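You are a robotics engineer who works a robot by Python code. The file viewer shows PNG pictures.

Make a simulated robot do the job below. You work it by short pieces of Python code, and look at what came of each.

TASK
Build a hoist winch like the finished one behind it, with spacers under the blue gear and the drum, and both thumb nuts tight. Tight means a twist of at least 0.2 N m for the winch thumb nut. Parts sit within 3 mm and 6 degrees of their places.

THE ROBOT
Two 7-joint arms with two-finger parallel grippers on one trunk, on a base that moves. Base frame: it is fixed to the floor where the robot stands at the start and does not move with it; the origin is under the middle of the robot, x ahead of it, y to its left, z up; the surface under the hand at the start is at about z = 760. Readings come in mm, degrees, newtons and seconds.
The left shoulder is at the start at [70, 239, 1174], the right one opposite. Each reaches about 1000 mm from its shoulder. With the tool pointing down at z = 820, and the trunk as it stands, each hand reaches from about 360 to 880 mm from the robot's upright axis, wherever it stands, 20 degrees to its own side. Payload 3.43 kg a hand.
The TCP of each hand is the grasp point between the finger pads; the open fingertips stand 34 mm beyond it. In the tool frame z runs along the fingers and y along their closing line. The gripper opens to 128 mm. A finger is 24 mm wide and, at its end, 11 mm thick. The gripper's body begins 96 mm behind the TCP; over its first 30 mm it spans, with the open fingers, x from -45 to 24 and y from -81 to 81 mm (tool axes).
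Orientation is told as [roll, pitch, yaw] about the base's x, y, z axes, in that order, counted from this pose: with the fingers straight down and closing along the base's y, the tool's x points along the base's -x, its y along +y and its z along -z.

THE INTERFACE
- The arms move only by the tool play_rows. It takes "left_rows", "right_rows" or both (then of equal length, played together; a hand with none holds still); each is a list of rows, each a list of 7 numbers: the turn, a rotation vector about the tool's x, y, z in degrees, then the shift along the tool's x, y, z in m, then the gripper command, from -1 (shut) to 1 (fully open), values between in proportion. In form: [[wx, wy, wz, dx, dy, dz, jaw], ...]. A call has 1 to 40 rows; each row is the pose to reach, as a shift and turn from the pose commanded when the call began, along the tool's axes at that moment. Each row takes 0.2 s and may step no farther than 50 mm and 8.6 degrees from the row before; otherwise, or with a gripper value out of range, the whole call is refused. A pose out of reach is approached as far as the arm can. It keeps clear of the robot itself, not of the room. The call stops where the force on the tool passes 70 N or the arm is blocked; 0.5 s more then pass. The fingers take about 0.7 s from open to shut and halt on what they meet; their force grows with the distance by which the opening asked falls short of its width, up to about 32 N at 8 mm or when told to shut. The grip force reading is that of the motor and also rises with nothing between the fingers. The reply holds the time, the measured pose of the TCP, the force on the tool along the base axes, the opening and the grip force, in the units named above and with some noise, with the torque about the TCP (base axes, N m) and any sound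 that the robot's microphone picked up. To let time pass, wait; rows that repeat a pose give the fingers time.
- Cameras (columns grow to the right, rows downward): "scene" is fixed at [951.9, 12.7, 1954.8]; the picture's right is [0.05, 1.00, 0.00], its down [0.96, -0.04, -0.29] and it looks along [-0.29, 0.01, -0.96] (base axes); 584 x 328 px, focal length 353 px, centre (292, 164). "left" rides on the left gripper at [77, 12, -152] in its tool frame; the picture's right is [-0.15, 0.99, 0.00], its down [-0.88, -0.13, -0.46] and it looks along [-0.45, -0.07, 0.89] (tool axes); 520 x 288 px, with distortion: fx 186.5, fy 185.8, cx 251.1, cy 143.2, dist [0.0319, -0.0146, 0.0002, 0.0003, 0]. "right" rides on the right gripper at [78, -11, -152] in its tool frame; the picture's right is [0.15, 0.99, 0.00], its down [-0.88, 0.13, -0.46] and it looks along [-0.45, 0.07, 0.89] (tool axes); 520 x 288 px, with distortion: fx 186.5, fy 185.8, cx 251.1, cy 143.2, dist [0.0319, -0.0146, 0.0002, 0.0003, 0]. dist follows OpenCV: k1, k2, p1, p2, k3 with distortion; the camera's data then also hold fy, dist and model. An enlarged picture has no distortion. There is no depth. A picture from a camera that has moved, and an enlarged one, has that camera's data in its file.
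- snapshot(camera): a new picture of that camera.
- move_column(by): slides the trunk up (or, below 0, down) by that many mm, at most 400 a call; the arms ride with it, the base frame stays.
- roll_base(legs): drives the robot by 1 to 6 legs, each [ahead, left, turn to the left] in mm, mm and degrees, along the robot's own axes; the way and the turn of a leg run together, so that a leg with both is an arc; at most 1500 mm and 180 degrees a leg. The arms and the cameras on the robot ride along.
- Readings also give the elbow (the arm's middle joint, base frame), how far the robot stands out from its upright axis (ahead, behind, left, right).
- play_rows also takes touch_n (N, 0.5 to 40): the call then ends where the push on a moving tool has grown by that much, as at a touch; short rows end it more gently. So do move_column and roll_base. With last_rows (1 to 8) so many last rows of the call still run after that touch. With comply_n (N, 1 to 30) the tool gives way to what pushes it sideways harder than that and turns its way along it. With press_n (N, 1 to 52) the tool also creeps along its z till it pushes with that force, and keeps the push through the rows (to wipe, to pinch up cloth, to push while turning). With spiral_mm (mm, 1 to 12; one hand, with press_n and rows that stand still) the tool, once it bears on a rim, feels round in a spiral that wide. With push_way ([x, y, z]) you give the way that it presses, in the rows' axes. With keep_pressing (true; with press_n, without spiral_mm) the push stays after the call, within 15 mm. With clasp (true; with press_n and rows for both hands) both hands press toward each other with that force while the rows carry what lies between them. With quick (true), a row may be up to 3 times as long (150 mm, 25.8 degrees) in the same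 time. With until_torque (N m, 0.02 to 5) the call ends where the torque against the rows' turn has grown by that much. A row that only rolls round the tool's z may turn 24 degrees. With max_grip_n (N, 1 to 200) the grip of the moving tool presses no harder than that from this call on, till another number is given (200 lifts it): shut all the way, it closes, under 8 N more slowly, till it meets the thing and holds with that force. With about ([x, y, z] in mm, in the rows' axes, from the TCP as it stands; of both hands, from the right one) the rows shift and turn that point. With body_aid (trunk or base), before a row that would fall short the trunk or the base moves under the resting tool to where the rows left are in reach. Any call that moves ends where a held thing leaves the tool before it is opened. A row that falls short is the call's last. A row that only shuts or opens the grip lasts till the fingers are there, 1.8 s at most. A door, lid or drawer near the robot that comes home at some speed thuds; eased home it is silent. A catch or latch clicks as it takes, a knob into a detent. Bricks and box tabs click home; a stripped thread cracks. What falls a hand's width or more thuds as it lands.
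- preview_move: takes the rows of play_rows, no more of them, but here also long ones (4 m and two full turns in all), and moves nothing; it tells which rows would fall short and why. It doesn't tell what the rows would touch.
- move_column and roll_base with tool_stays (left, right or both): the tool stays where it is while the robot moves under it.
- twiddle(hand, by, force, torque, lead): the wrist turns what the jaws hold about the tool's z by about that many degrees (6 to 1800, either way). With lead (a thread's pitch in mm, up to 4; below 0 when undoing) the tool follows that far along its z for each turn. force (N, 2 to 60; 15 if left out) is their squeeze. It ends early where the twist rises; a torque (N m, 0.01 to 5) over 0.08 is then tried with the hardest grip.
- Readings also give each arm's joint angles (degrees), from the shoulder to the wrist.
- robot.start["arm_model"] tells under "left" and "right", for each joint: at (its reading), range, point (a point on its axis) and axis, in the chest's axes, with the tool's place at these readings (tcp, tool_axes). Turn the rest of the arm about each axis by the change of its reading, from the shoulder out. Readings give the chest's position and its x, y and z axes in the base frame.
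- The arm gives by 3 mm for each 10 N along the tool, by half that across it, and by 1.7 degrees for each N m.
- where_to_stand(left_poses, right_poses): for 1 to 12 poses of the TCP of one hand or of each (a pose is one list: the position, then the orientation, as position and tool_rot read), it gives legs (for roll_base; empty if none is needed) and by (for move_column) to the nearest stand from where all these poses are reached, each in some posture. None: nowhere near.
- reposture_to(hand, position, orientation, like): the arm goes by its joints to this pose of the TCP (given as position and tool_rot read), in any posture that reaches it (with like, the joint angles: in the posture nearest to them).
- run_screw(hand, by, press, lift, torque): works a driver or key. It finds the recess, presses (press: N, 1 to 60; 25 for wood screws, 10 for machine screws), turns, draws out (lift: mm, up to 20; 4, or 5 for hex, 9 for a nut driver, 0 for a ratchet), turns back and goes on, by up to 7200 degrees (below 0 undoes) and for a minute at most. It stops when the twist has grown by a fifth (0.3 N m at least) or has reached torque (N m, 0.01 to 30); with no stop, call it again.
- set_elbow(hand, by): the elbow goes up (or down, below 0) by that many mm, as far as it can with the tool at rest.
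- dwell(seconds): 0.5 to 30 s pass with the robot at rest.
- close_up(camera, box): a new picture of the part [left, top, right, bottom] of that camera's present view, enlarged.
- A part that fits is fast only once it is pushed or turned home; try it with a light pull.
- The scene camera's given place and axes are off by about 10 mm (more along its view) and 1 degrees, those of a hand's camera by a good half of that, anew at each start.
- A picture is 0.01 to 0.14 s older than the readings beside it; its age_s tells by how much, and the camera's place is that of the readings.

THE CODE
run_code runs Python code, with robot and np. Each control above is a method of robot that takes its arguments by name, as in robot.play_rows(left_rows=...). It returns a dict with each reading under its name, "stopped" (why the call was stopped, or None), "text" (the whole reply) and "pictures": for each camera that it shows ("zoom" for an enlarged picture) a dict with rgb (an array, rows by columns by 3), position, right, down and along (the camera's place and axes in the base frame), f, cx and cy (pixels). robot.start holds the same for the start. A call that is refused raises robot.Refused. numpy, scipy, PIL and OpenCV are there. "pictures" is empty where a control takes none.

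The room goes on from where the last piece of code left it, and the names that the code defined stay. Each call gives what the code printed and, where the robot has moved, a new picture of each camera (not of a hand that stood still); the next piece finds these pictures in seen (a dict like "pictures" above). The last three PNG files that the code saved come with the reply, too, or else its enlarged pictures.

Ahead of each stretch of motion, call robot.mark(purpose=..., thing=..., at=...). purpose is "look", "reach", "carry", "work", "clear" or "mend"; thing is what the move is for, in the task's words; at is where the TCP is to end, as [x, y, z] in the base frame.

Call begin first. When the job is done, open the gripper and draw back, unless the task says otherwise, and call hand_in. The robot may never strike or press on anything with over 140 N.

Request:
begin()

```text
The code runs in /workdir/runs/start0.
time: 0.0
left_position: [526.6, 264.5, 1051.7]
left_tool_rot: [0.0, 0.1, -0.1]
left_ft_force: [-0.3, 0.1, -1.2]
left_ft_torque: [0.01, 0.0, 0.01]
left_grip_width: 127.8
left_gripper_force: 0.1
left_joint angles: [98.6, 51.2, -82.1, 115.9, 101.3, -100.6, 66.2]
left_elbow: [362.1, 552.5, 1220.7]
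right_position: [488.6, -183.9, 1068.8]
right_tool_rot: [-0.1, 0.2, 0.1]
right_ft_force: [0.2, 0.8, -0.1]
right_ft_torque: [0.0, 0.01, 0.0]
right_grip_width: 128.1
right_gripper_force: 0.1
right_joint angles: [146.4, 26.4, -143.6, 121.5, 129.4, -54.3, 57.6]
right_elbow: [309.0, -415.2, 1484.9]
trunk travel left (down, up): [-654.0, 286.0]
robot x, y, heading: [2.9, -2.4, 0.0]
stands out: [578.0, 299.0, 627.0, 494.0]
chest position: [4.1, 1.6, 1174.0]
chest axes: [[1.0, 0.0, -0.0037], [0.0, 1.0, -0.0005], [0.0037, 0.0005, 1.0]]
at 0 s; pictures: scene, right, left
```

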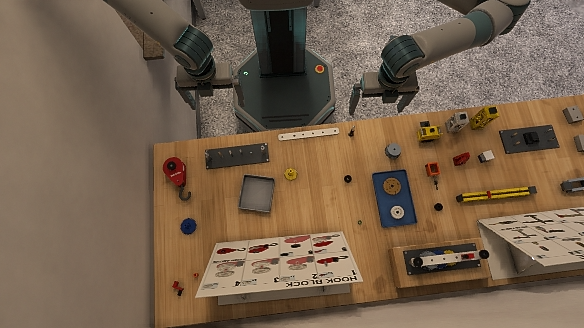

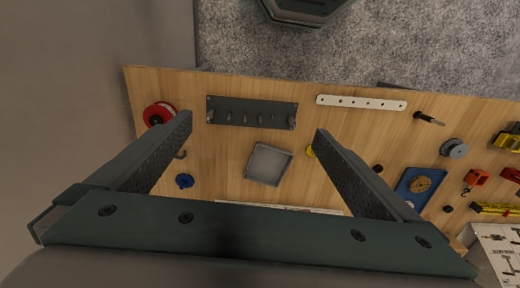

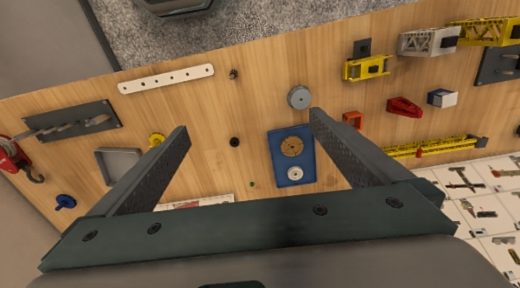

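```python
from PIL import Image
import cv2, json
print({k:(v if k not in('pictures','text') else None) for k,v in robot.start.items()})
def save(p,name,scale=1):
    im=Image.fromarray(p['rgb'])
    if scale!=1: im=im.resize((int(im.width*scale),int(im.height*scale)),Image.LANCZOS)
    im.save(name)
def meta(p): return {k:v for k,v in p.items() if k!='rgb'}
r=robot.close_up(camera='scene',box=[146,100,366,230])
print(meta(r['pictures']['zoom']), r['pictures']['zoom']['rgb'].shape)
save(r['pictures']['zoom'],'a.png')
r=robot.close_up(camera='scene',box=[380,215,510,300])
save(r['pictures']['zoom'],'b.png')
r=robot.close_up(camera='scene',box=[320,100,520,230])
save(r['pictures']['zoom'],'c.png')
```

```text
{'stopped': None, 'text': None, 'time': 0.0, 'left_position': [526.6, 264.5, 1051.7], 'left_tool_rot': [0.0, 0.1, -0.1], 'left_ft_force': [-0.3, 0.1, -1.2], 'left_ft_torque': [0.01, 0.0, 0.01], 'left_grip_width': 127.8, 'left_gripper_force': 0.1, 'left_joint angles': [98.6, 51.2, -82.1, 115.9, 101.3, -100.6, 66.2], 'left_elbow': [362.1, 552.5, 1220.7], 'right_position': [488.6, -183.9, 1068.8], 'right_tool_rot': [-0.1, 0.2, 0.1], 'right_ft_force': [0.2, 0.8, -0.1], 'right_ft_torque': [0.0, 0.01, 0.0], 'right_grip_width': 128.1, 'right_gripper_force': 0.1, 'right_joint angles': [146.4, 26.4, -143.6, 121.5, 129.4, -54.3, 57.6], 'right_elbow': [309.0, -415.2, 1484.9], 'trunk travel left (down, up)': [-654.0, 286.0], 'robot x, y, heading': [2.9, -2.4, 0.0], 'stands out': [578.0, 299.0, 627.0, 494.0], 'chest position': [4.1, 1.6, 1174.0], 'chest axes': [[1.0, 0.0, -0.0037], [0.0, 1.0, -0.0005], [0.0037, 0.0005, 1.0]], 'pictures': None, 'arm_model': {'left': {'at': [98.63, 51.19, -82.11, 115.89, 101.34, -100.62, 66.17], 'range': [[-66.0, 170.0], [-23.0, 147.0], [-147.0, 147.0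], [2.0, 144.0], [-164.0, 164.0], [-115.0, 115.0], [-172.0, 172.0]], 'point': [[65.7, 162.7, 0.7], [65.7, 238.8, 0.7], [145.3, 338.9, 13.2], [355.2, 552.3, 50.4], [426.7, 469.5, 77.0], [517.5, 263.8, 119.6], [517.8, 263.8, 64.6]], 'axis': [[0.0, -1.0, -0.0005], [-0.1536, -0.0005, 0.9881], [-0.6194, -0.7791, -0.0967], [0.2578, -0.0855, -0.9624], [-0.3967, 0.8989, -0.1861], [-0.9145, -0.4046, -0.0048], [-0.0051, -0.0002, 1.0]], 'slides': [False, False, False, False, False, False, False], 'tcp': [518.7, 263.8, -116.4], 'tool_axes': [[-1.0, -0.0006, -0.0051], [-0.0006, 1.0, 0.0002], [0.0051, 0.0002, -1.0]]}, 'right': {'at': [146.42, 26.43, -143.56, 121.53, 129.44, -54.34, 57.61], 'range': [[-66.0, 170.0], [-23.0, 147.0], [-147.0, 147.0], [2.0, 144.0], [-164.0, 164.0], [-115.0, 115.0], [-172.0, 172.0]], 'point': [[65.7, -163.9, 0.5], [65.7, -240.1, 0.5], [129.0, -297.3, 96.6], [303.3, -413.5, 313.6], [378.3, -342.9, 268.1], [478.8, -185.8, 135.5], [479.1, -185.7, 80.5]], 'axis': [[0.0, -1.0, -0.0005], [0.8352, 0.0003, -0.55], [0.4925, -0.4454, 0.7477], [-0.2992, 0.7201, 0.6261], [0.439, 0.6864, -0.5797], [0.8444, -0.5357, 0.0051], [0.0065, 0.0007, -1.0]], 'slides': [False, False, False, False, False, False, False], 'tcp': [480.3, -185.6, -100.5], 'tool_axes': [[-1.0, 0.0001, -0.0065], [0.0001, 1.0, 0.0007], [0.0065, 0.0007, -1.0]]}}}
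{'position': array([ 951.9,   12.7, 1954.8]), 'right': array([0.0467, 0.9989, 0.    ]), 'down': array([ 0.9571, -0.0447, -0.2862]), 'along': array([-0.2859,  0.0134, -0.9582]), 'f': 890.1, 'cx': 382.8, 'cy': 161.5, 'age_s': 0.045} (328, 584, 3)
at 0 s; pictures: a.png, b.png, c.png
```

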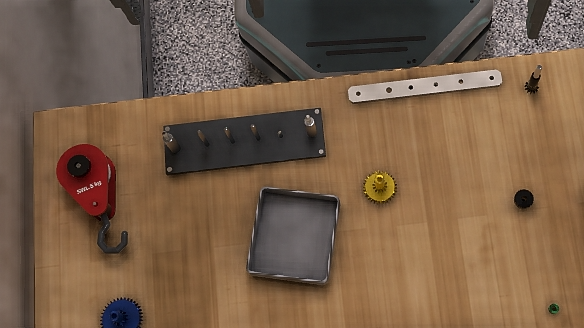

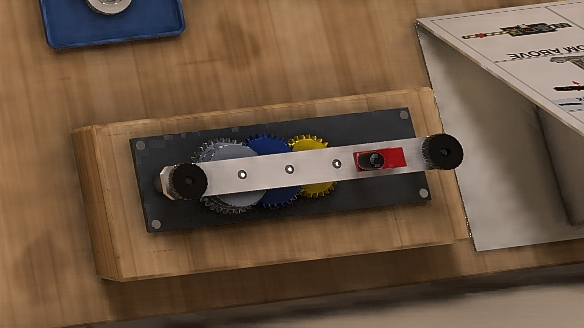

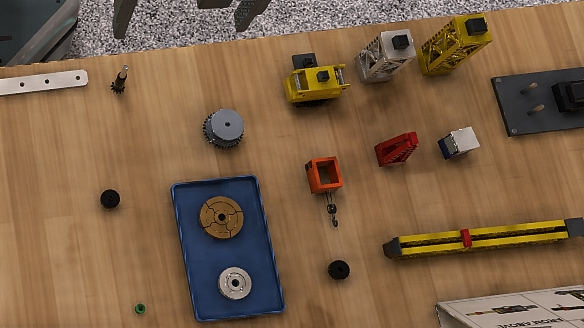

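```python
Z={}
def cu(cam,box,name,scale=2):
    r=robot.close_up(camera=cam,box=box)
    p=r['pictures']['zoom']; Z[name]=p
    save(p,name+'.png',scale)
    return p
cu('scene',[398,233,496,288],'model')
cu('scene',[190,130,288,185],'plate')
cu('scene',[270,115,368,170],'bar')
```

```text
at 0 s; pictures: model.png, plate.png, bar.png
```

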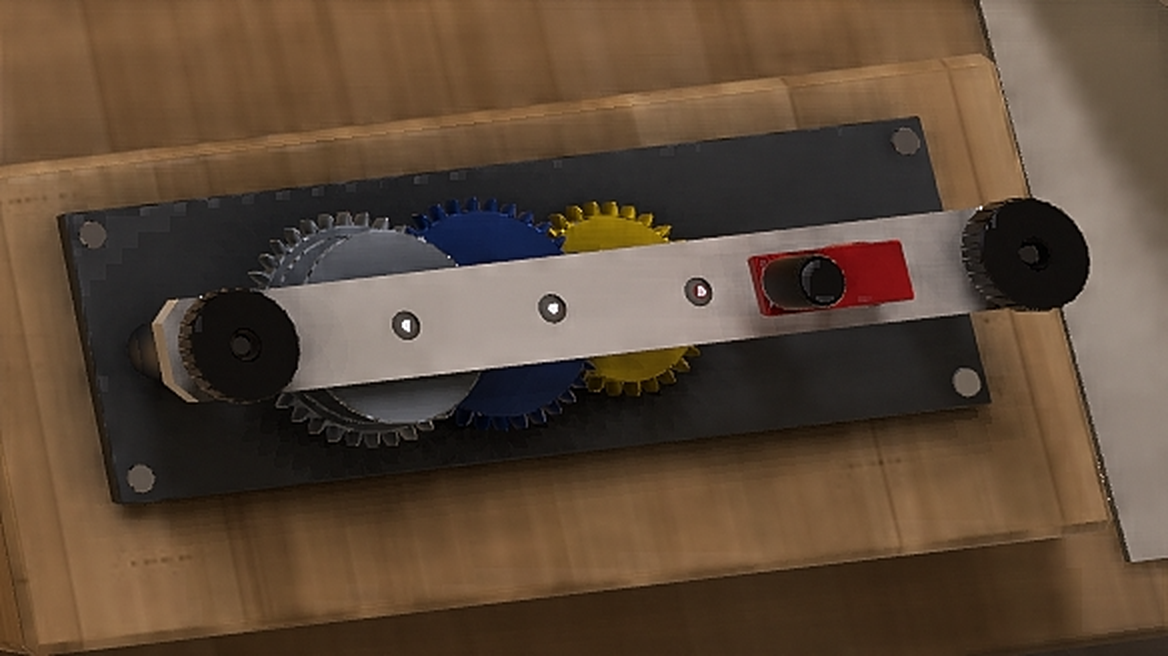

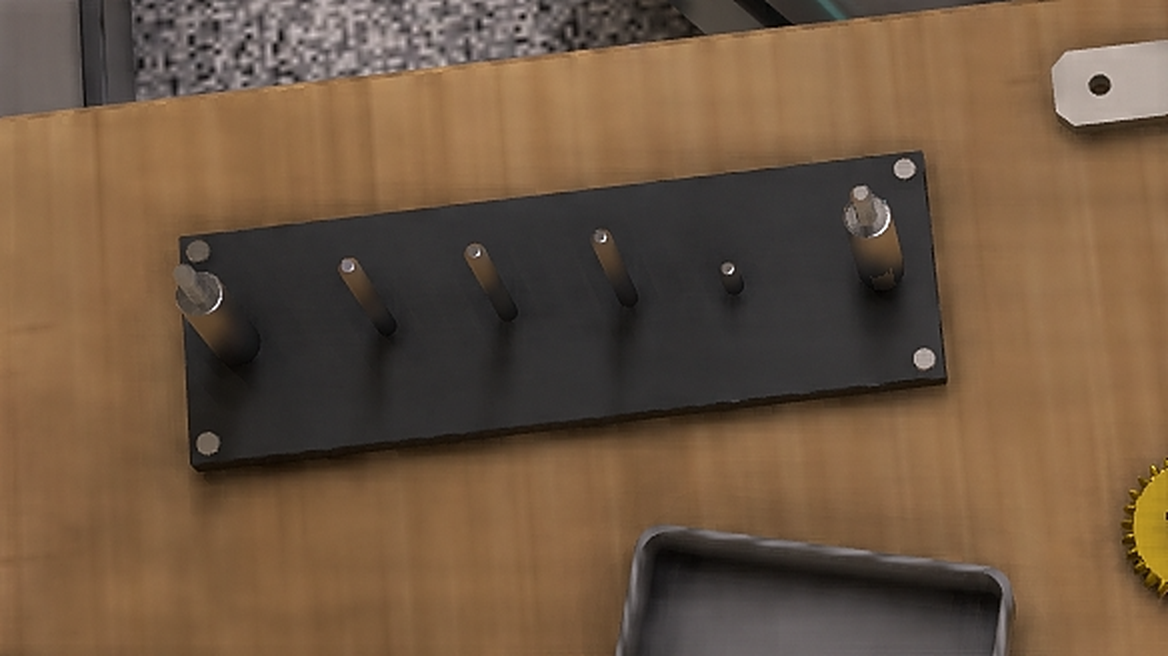

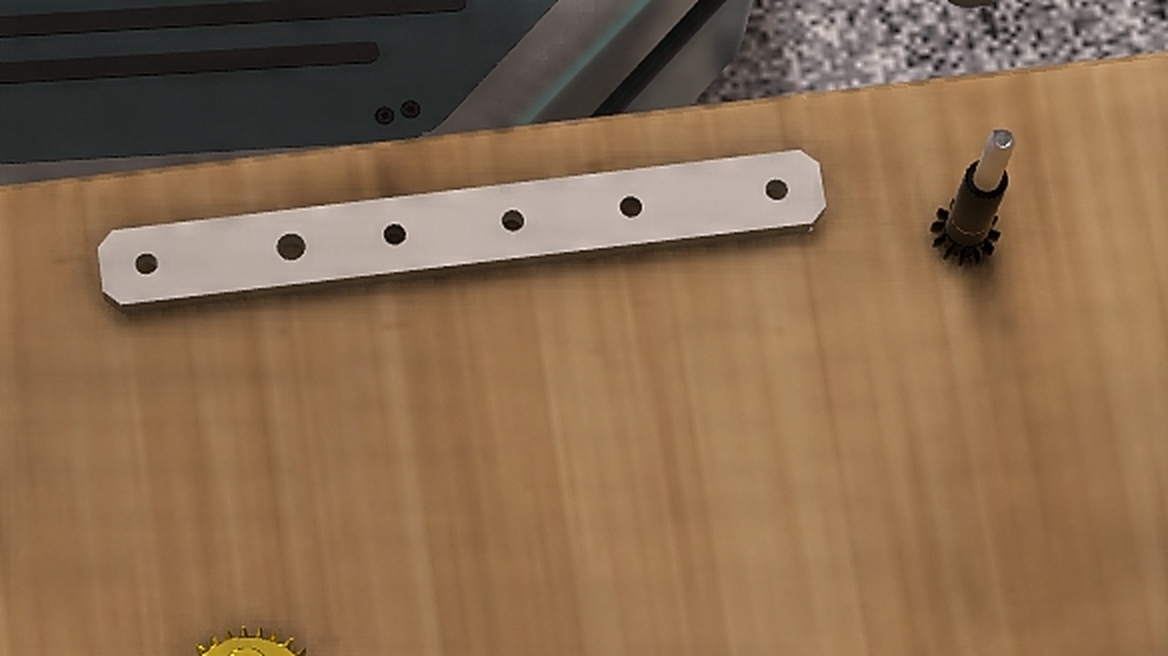

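```python
cu('scene',[150,215,280,310],'r1')
cu('scene',[190,220,380,310],'r2')
cu('scene',[330,135,460,235],'r3')
```

```text
at 0 s; pictures: r1.png, r2.png, r3.png
```

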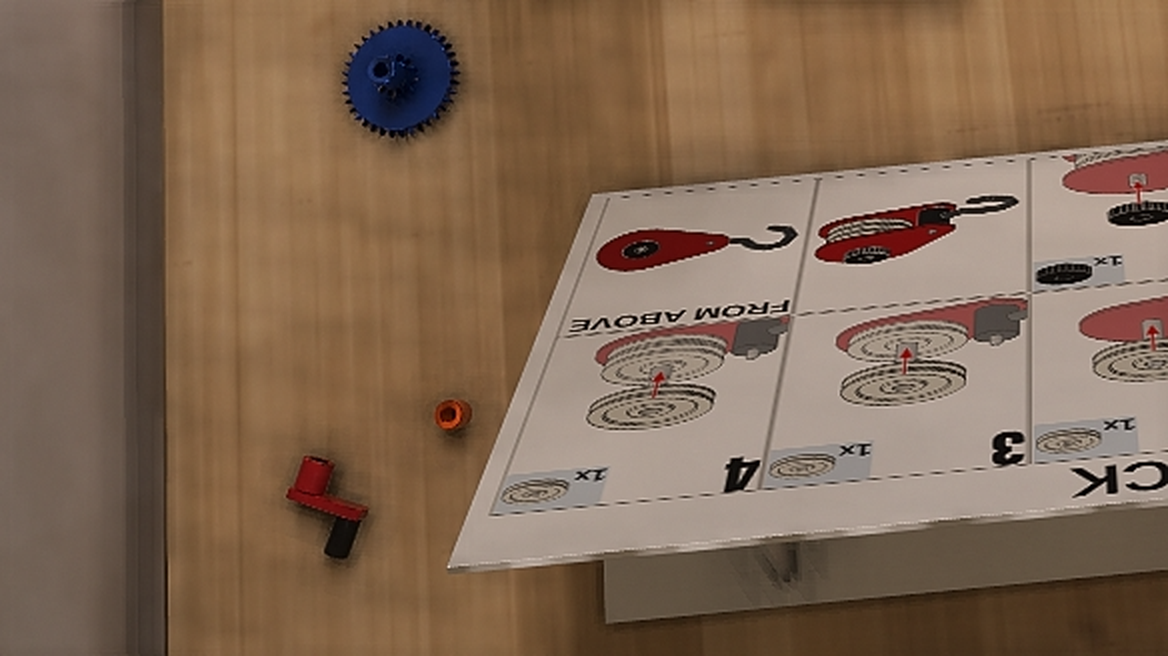

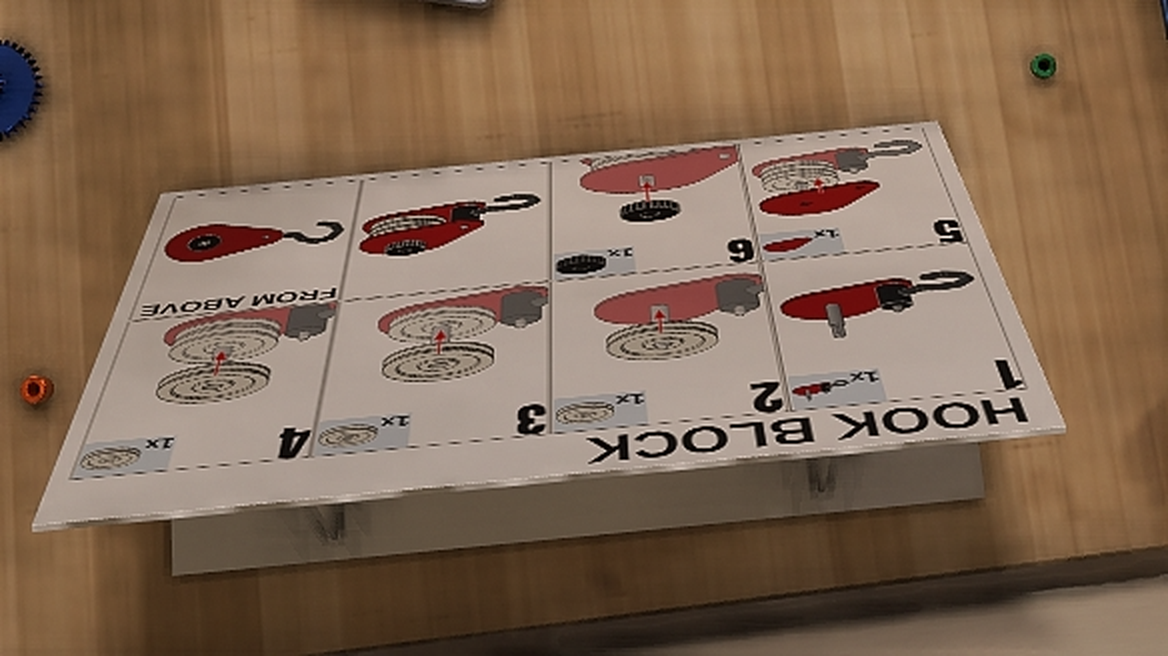

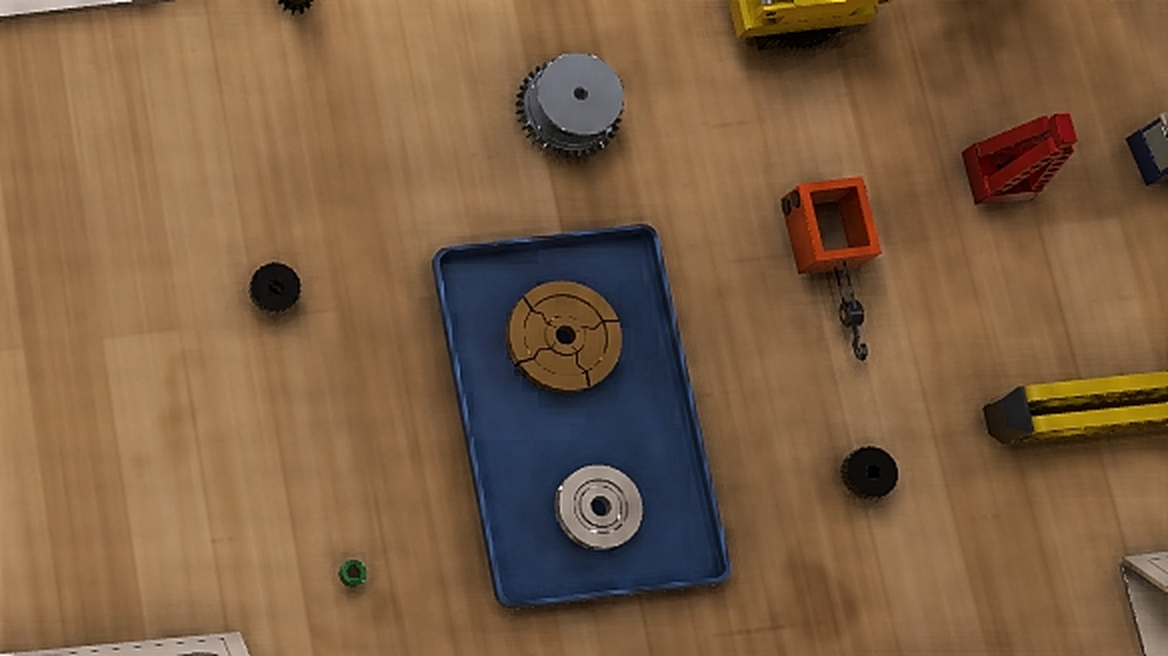

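```python
for c in ['left','right','scene']:
    print(c, meta(robot.start['pictures'][c]))
cu('right',[195,80,305,142],'Rplate')
cu('right',[140,140,230,200],'Rblue')
cu('left',[205,55,335,130],'Ldrum')
for k in ['Rplate','Rblue','Ldrum']: print(meta(Z[k]),Z[k]['rgb'].shape)
```

```text
left {'position': array([ 448.9,  277.4, 1204.7]), 'right': array([ 0.1466,  0.9892, -0.0015]), 'down': array([ 0.8812, -0.1299,  0.4545]), 'along': array([ 0.4494, -0.0679, -0.8908]), 'f': 186.5, 'cx': 251.1, 'cy': 143.2, 'fy': 185.8, 'dist': array([ 0.0319, -0.0146,  0.0002,  0.0003,  0.    ]), 'model': 'radial', 'age_s': 0.048}
right {'position': array([ 411. , -196.1, 1221.5]), 'right': array([-1.459e-01,  9.893e-01,  2.000e-04]), 'down': array([0.8811, 0.1299, 0.4547]), 'along': array([ 0.4498,  0.0665, -0.8906]), 'f': 186.5, 'cx': 251.1, 'cy': 143.2, 'fy': 185.8, 'dist': array([ 0.0319, -0.0146,  0.0002,  0.0003,  0.    ]), 'model': 'radial', 'age_s': 0.038}
scene {'position': array([ 951.9,   12.7, 1954.8]), 'right': array([0.0467, 0.9989, 0.    ]), 'down': array([ 0.9571, -0.0447, -0.2862]), 'along': array([-0.2859,  0.0134, -0.9582]), 'f': 352.8, 'cx': 292.0, 'cy': 164.0, 'age_s': 0.045}
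{'position': array([ 411. , -196.1, 1221.5]), 'right': array([-1.459e-01,  9.893e-01,  2.000e-04]), 'down': array([0.8811, 0.1299, 0.4547]), 'along': array([ 0.4498,  0.0665, -0.8906]), 'f': 868.4, 'cx': 264.9, 'cy': 294.4, 'age_s': 0.038} (289, 520, 3)
{'position': array([ 411. , -196.1, 1221.5]), 'right': array([-1.459e-01,  9.893e-01,  2.000e-04]), 'down': array([0.8811, 0.1299, 0.4547]), 'along': array([ 0.4498,  0.0665, -0.8906]), 'f': 898.4, 'cx': 575.8, 'cy': 15.2, 'age_s': 0.038} (289, 520, 3)
{'position': array([ 448.9,  277.4, 1204.7]), 'right': array([ 0.1466,  0.9892, -0.0015]), 'down': array([ 0.8812, -0.1299,  0.4545]), 'along': array([ 0.4494, -0.0679, -0.8908]), 'f': 720.4, 'cx': 187.8, 'cy': 339.7, 'age_s': 0.048} (289, 520, 3)
at 0 s; pictures: Rplate.png, Rblue.png, Ldrum.png
```

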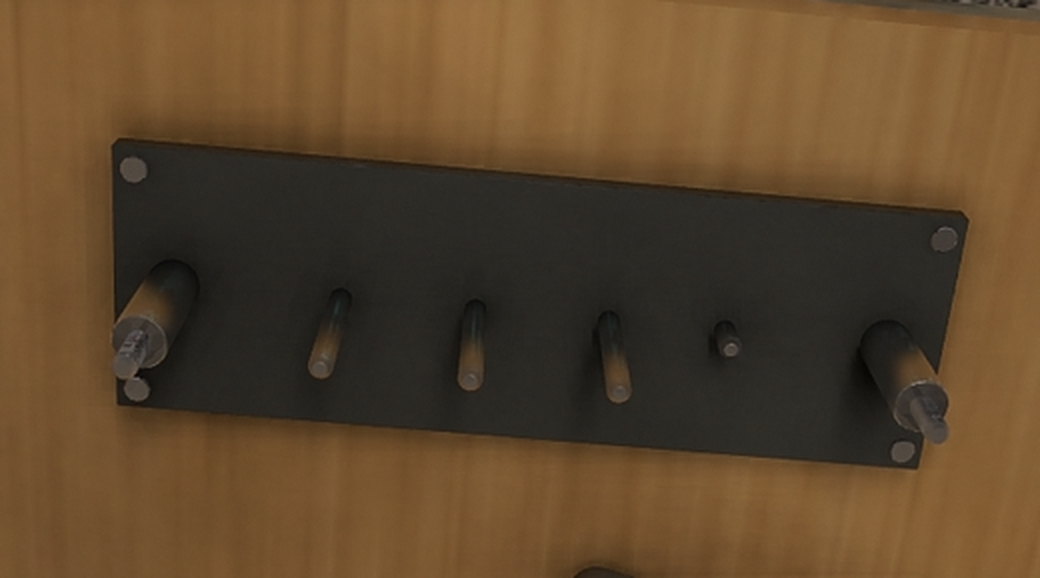

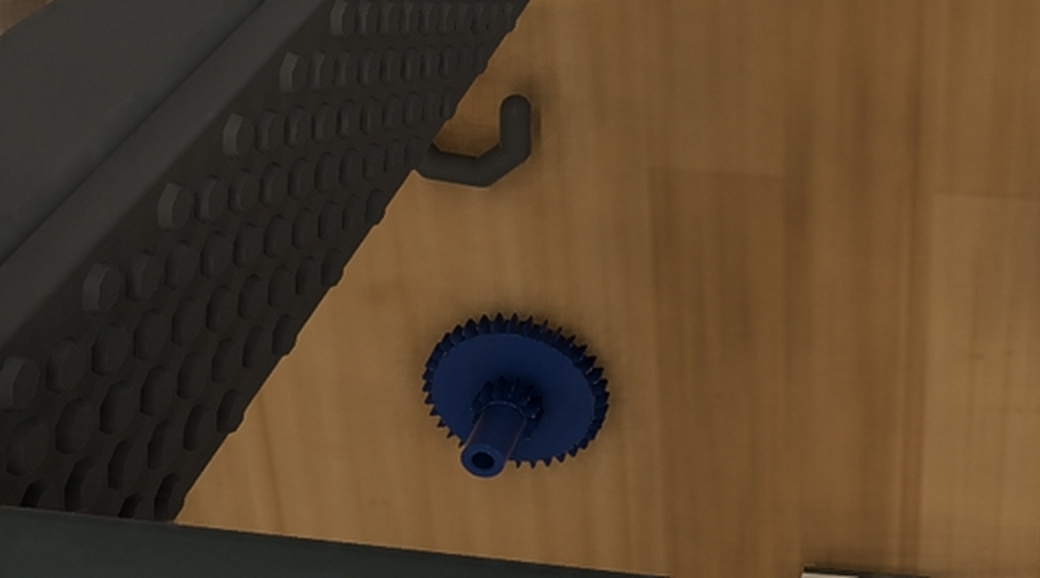

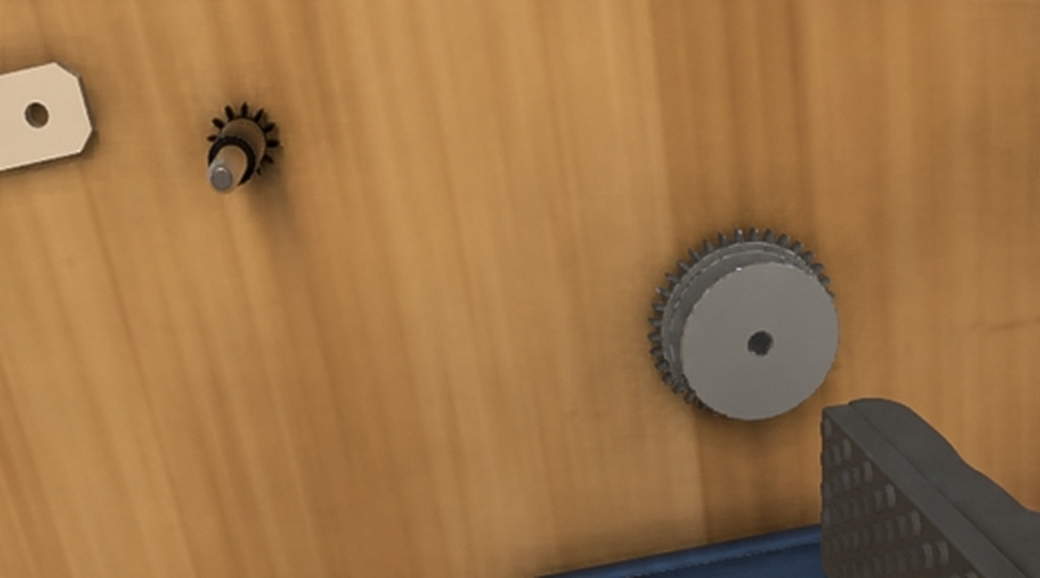

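```python
def cuc(cam,c,w,name,scale=2):
    h=w*328/584
    return cu(cam,[c[0]-w/2,c[1]-h/2,c[0]+w/2,c[1]+h/2],name,scale)
p=cuc('scene',(186,283),50,'crank'); print(meta(p))
p=cuc('left',(233,75),40,'Lpin'); print(meta(p))
p=cuc('scene',(352,132),40,'Spin'); print(meta(p))
```

```text
{'position': array([ 951.9,   12.7, 1954.8]), 'right': array([0.0467, 0.9989, 0.    ]), 'down': array([ 0.9571, -0.0447, -0.2862]), 'along': array([-0.2859,  0.0134, -0.9582]), 'f': 4120.6, 'cx': 1530.1, 'cy': -1225.9, 'age_s': 0.045}
{'position': array([ 448.9,  277.4, 1204.7]), 'right': array([ 0.1466,  0.9892, -0.0015]), 'down': array([ 0.8812, -0.1299,  0.4545]), 'along': array([ 0.4494, -0.0679, -0.8908]), 'f': 2414.2, 'cx': 493.0, 'cy': 1026.1, 'age_s': 0.048}
{'position': array([ 951.9,   12.7, 1954.8]), 'right': array([0.0467, 0.9989, 0.    ]), 'down': array([ 0.9571, -0.0447, -0.2862]), 'along': array([-0.2859,  0.0134, -0.9582]), 'f': 5150.7, 'cx': -584.0, 'cy': 631.2, 'age_s': 0.045}
at 0 s; pictures: crank.png, Lpin.png, Spin.png
```

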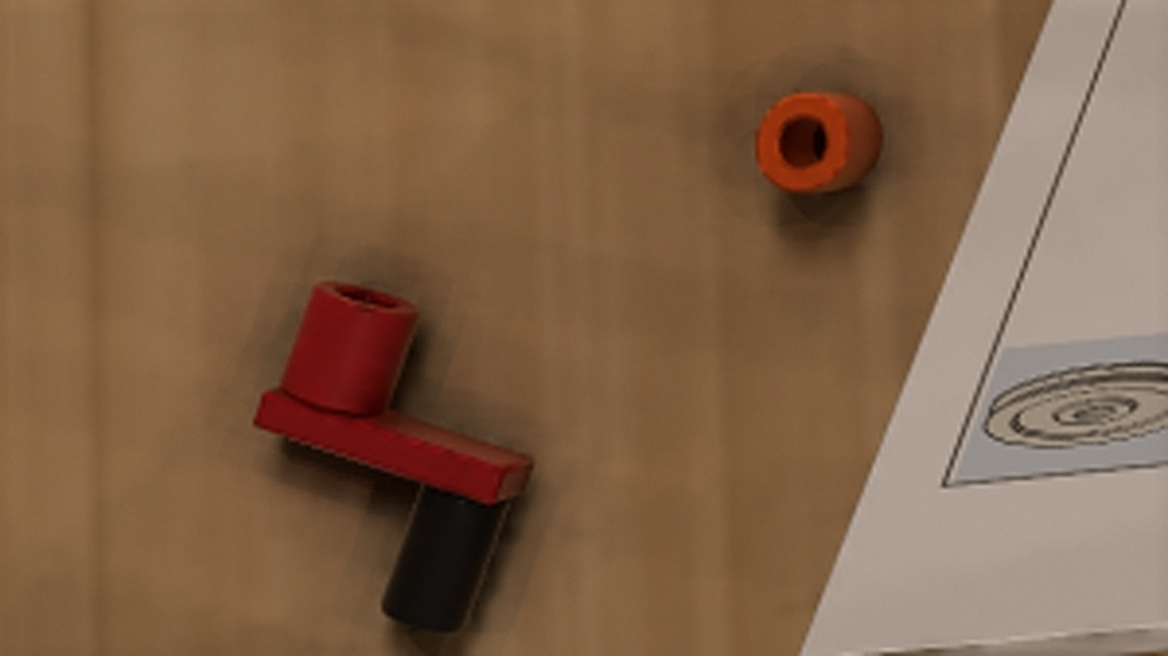

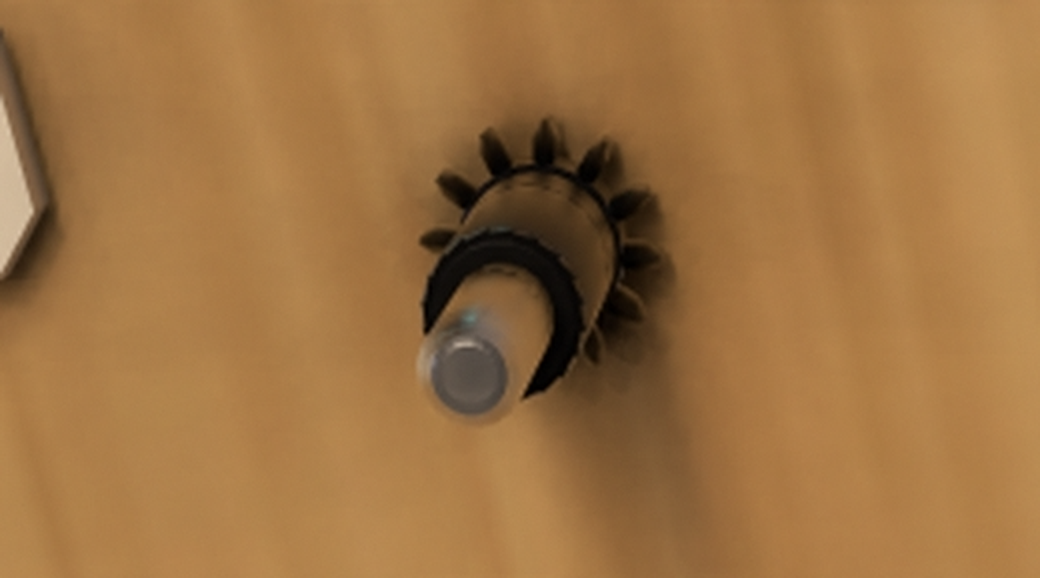

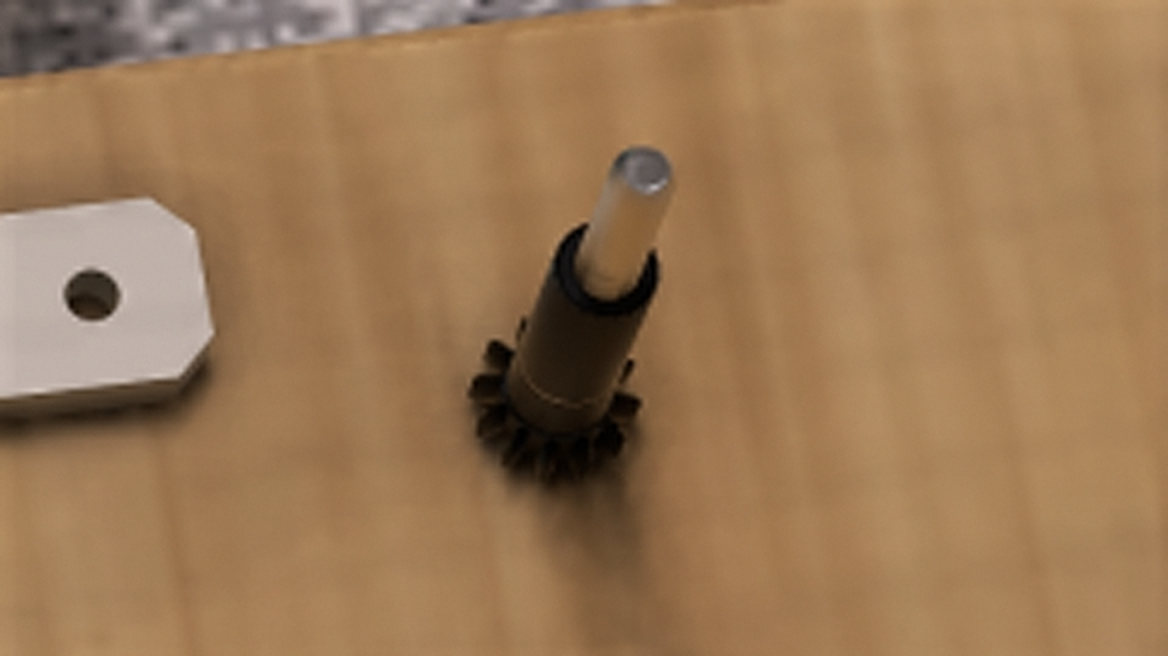

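```python
from scipy.spatial.transform import Rotation as Rot
from scipy.optimize import least_squares
np.set_printoptions(precision=2,suppress=True,linewidth=160)
def ray(p,u,v):
    if p.get('dist') is not None and np.any(p.get('dist')):
        K=np.array([[p['f'],0,p['cx']],[0,p.get('fy',p['f']),p['cy']],[0,0,1]])
        x,y=cv2.undistortPoints(np.array([[[u,v]]],float),K,np.array(p['dist']))[0,0]
    else:
        x,y=(u-p['cx'])/p['f'],(v-p['cy'])/p.get('fy',p['f'])
    d=x*np.array(p['right'])+y*np.array(p['down'])+np.array(p['along'])
    return np.array(p['position'],float),d/np.linalg.norm(d)
def onz(p,u,v,z):
    o,d=ray(p,u,v); return o+d*(z-o[2])/d[2]
S0=robot.start['pictures']['scene']
for n,(u,v) in dict(drum=(393,150),blue=(188,226),yellow=(291,174),pinion=(351,134),bar=(308,133),green=(360,222),orange=(200,276),crank=(178,288),nut1=(348,179),nut2=(438,207),plate=(237,156),model=(440,260),tray=(257,194),hook=(175,170),sheetNL=(343,232),sheetNR=(215,243),tabNR=(154,143)).items():
    print(n,onz(S0,u,v,760))
cu('right',[305,75,415,135],'Rbar')
cu('left',[110,50,225,112],'Lbar')
cu('left',[15,85,130,150],'Lplate')
```

```text
drum [560.07 392.7  760.  ]
blue [ 796.14 -329.59  760.  ]
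yellow [631.78  24.2  760.  ]
pinion [491.98 248.43 760.  ]
bar [480.82  92.9  760.  ]
green [809.8  248.73 760.  ]
orange [ 958.46 -284.87  760.  ]
crank [ 991.85 -354.14  760.  ]
nut1 [659.11 222.09 760.  ]
nut2 [771.53 519.61 760.  ]
plate [ 556.59 -164.7   760.  ]
model [945.13 497.36 760.  ]
tray [697.57 -96.13 760.  ]
hook [ 598.19 -382.6   760.  ]
sheetNL [840.28 188.59 760.  ]
sheetNR [ 856.32 -238.14  760.  ]
tabNR [ 493.44 -462.93  760.  ]
at 0 s; pictures: Rbar.png, Lbar.png, Lplate.png
```

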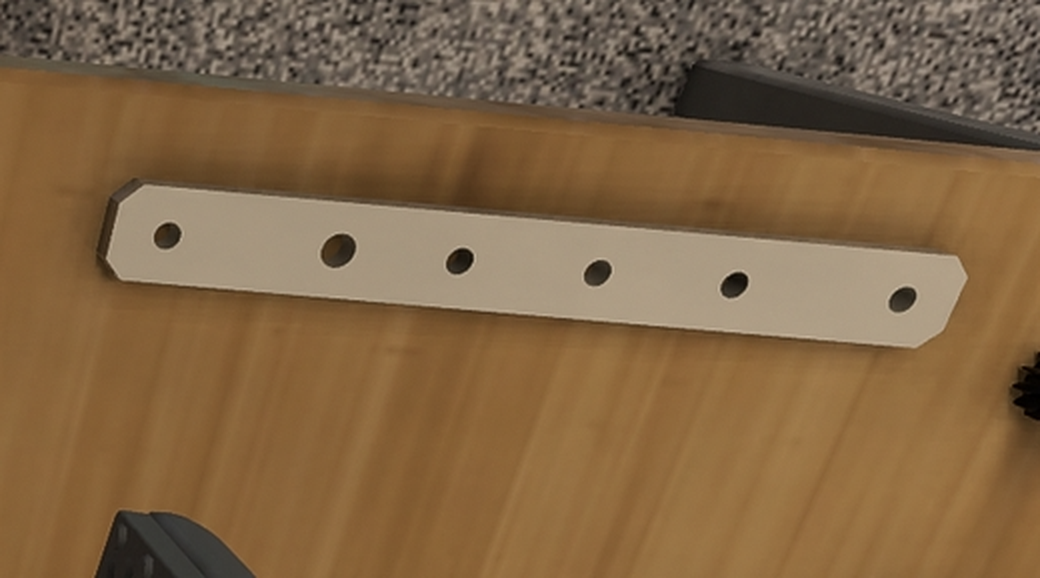

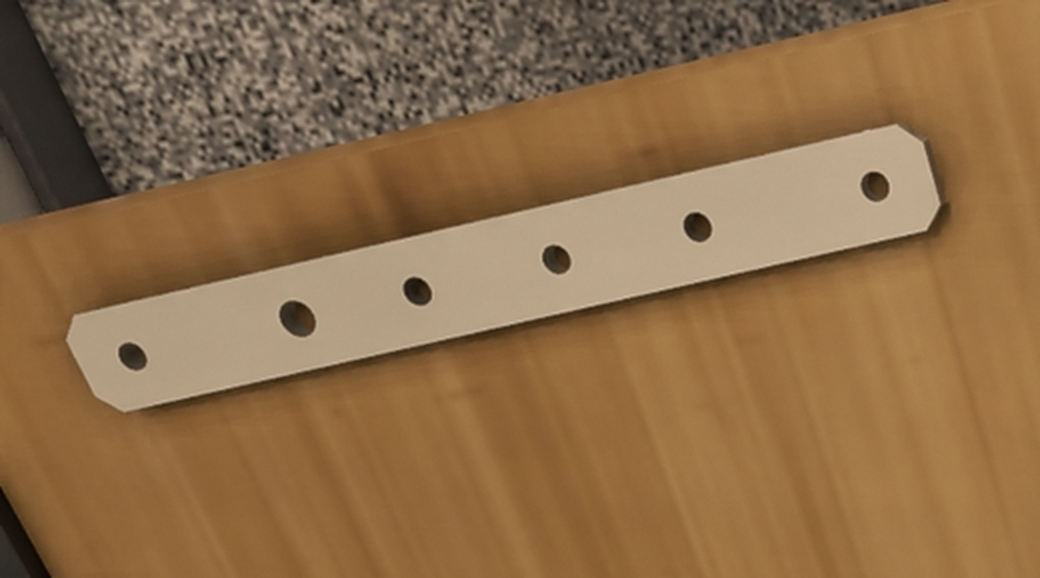

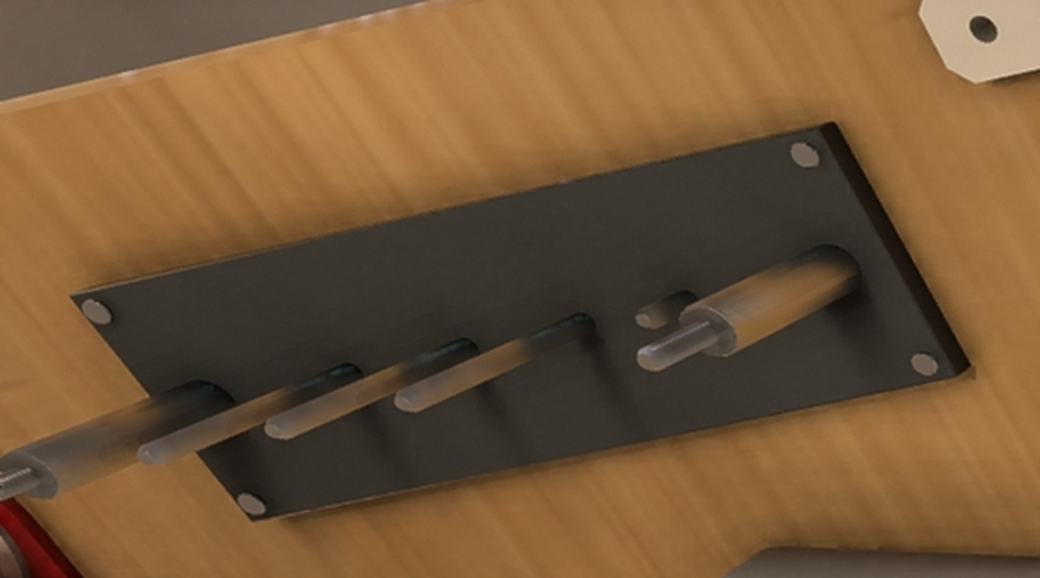

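```python
cu('left',[205,125,315,195],'Lnut')
cu('scene',[335,165,433,232],'Snut')
cu('right',[345,100,480,185],'Rnut')
```

```text
at 0 s; pictures: Lnut.png, Snut.png, Rnut.png
```

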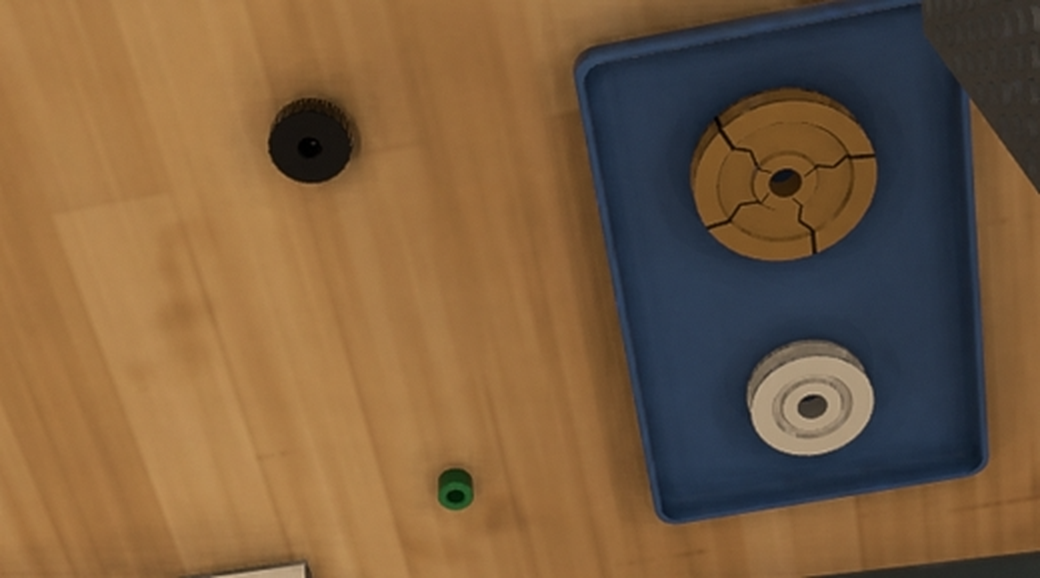

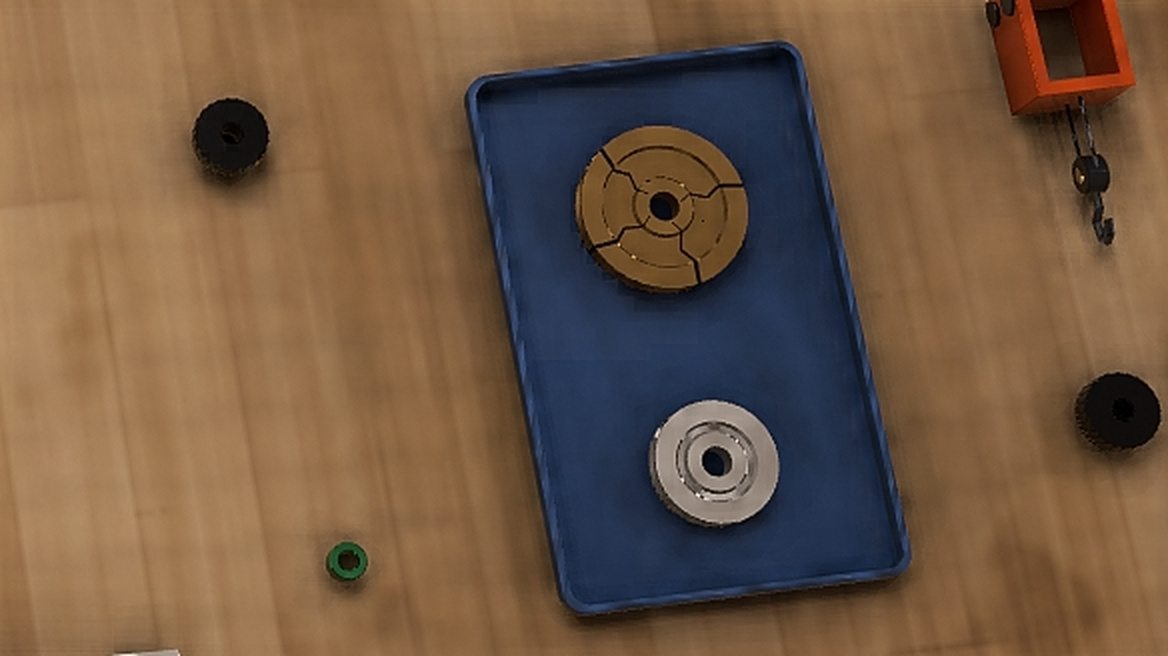

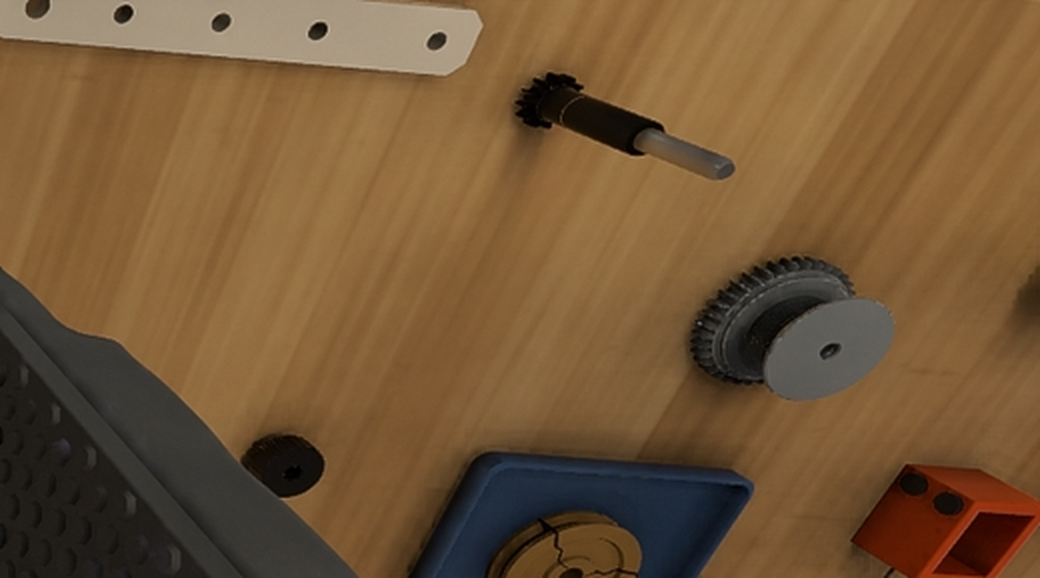

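```python
cuc('scene',(291,174),50,'Syel')
cuc('scene',(188,226),50,'Sblue')
cuc('left',(157,143),50,'Lyel')
```

```text
at 0 s; pictures: Syel.png, Sblue.png, Lyel.png
```

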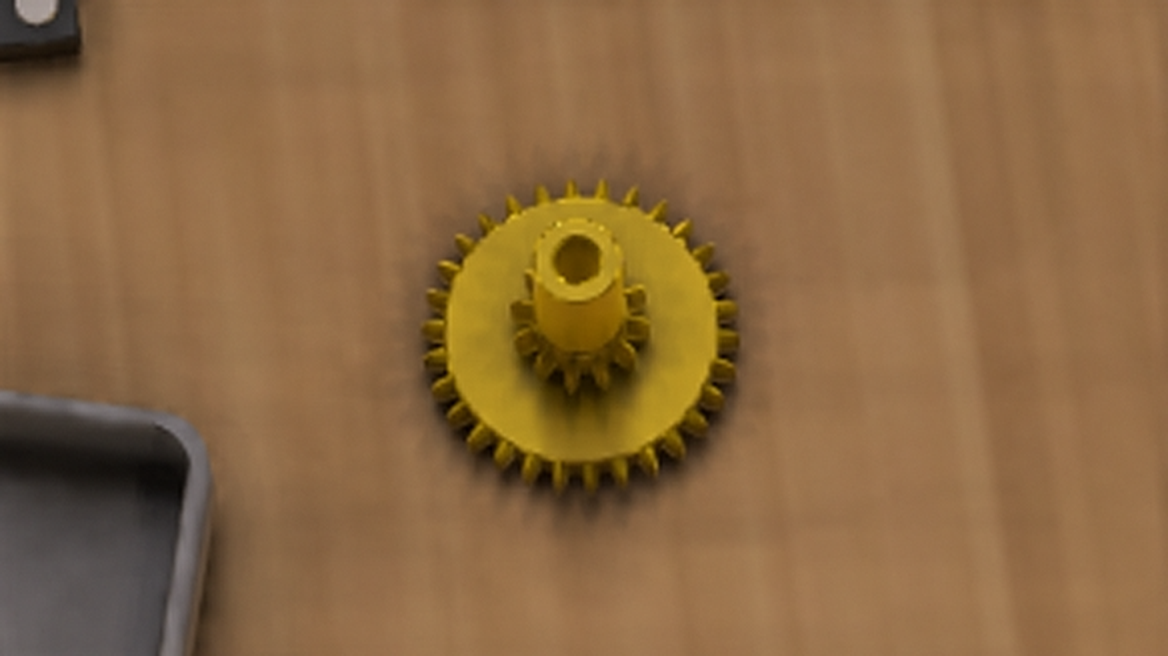

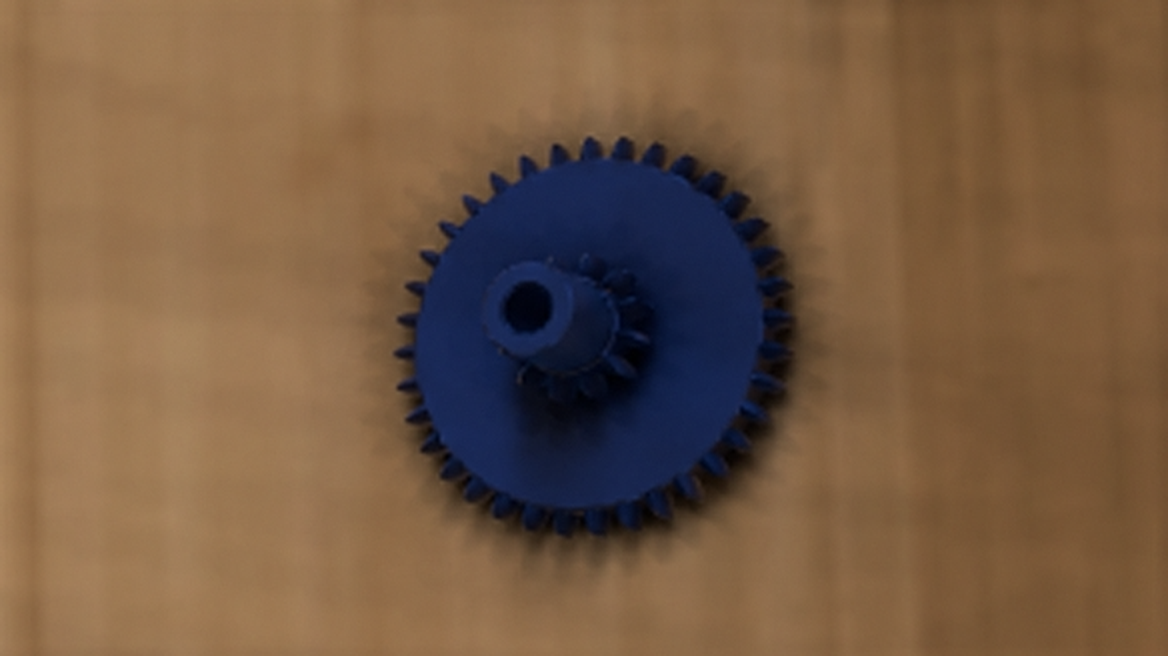

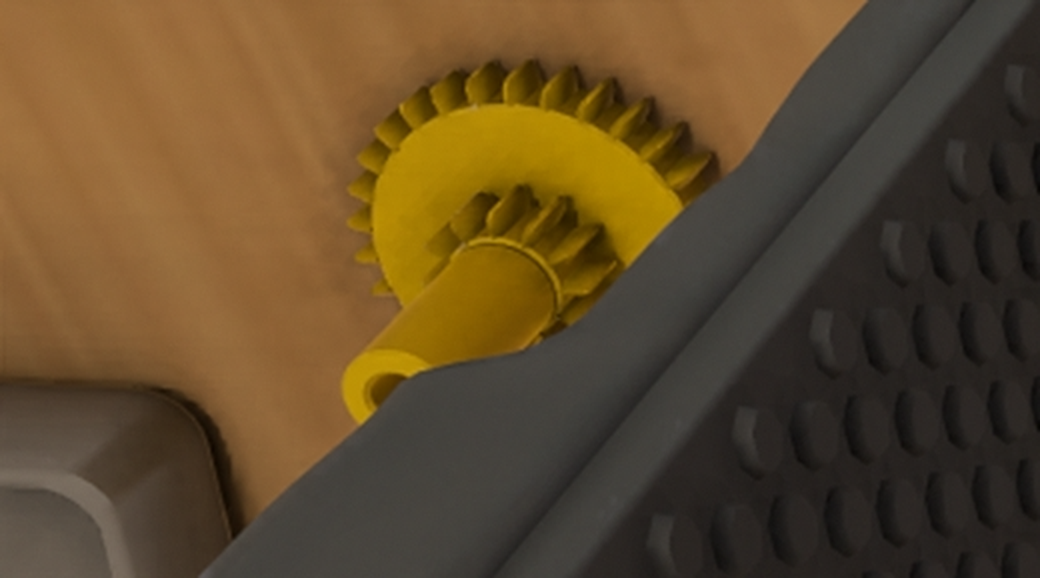

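```python
cuc('right',(455,148),60,'Rdrum')
cuc('left',(65,203),60,'Lblue')
cuc('scene',(393,150),50,'Sdrum')
```

```text
at 0 s; pictures: Rdrum.png, Lblue.png, Sdrum.png
```

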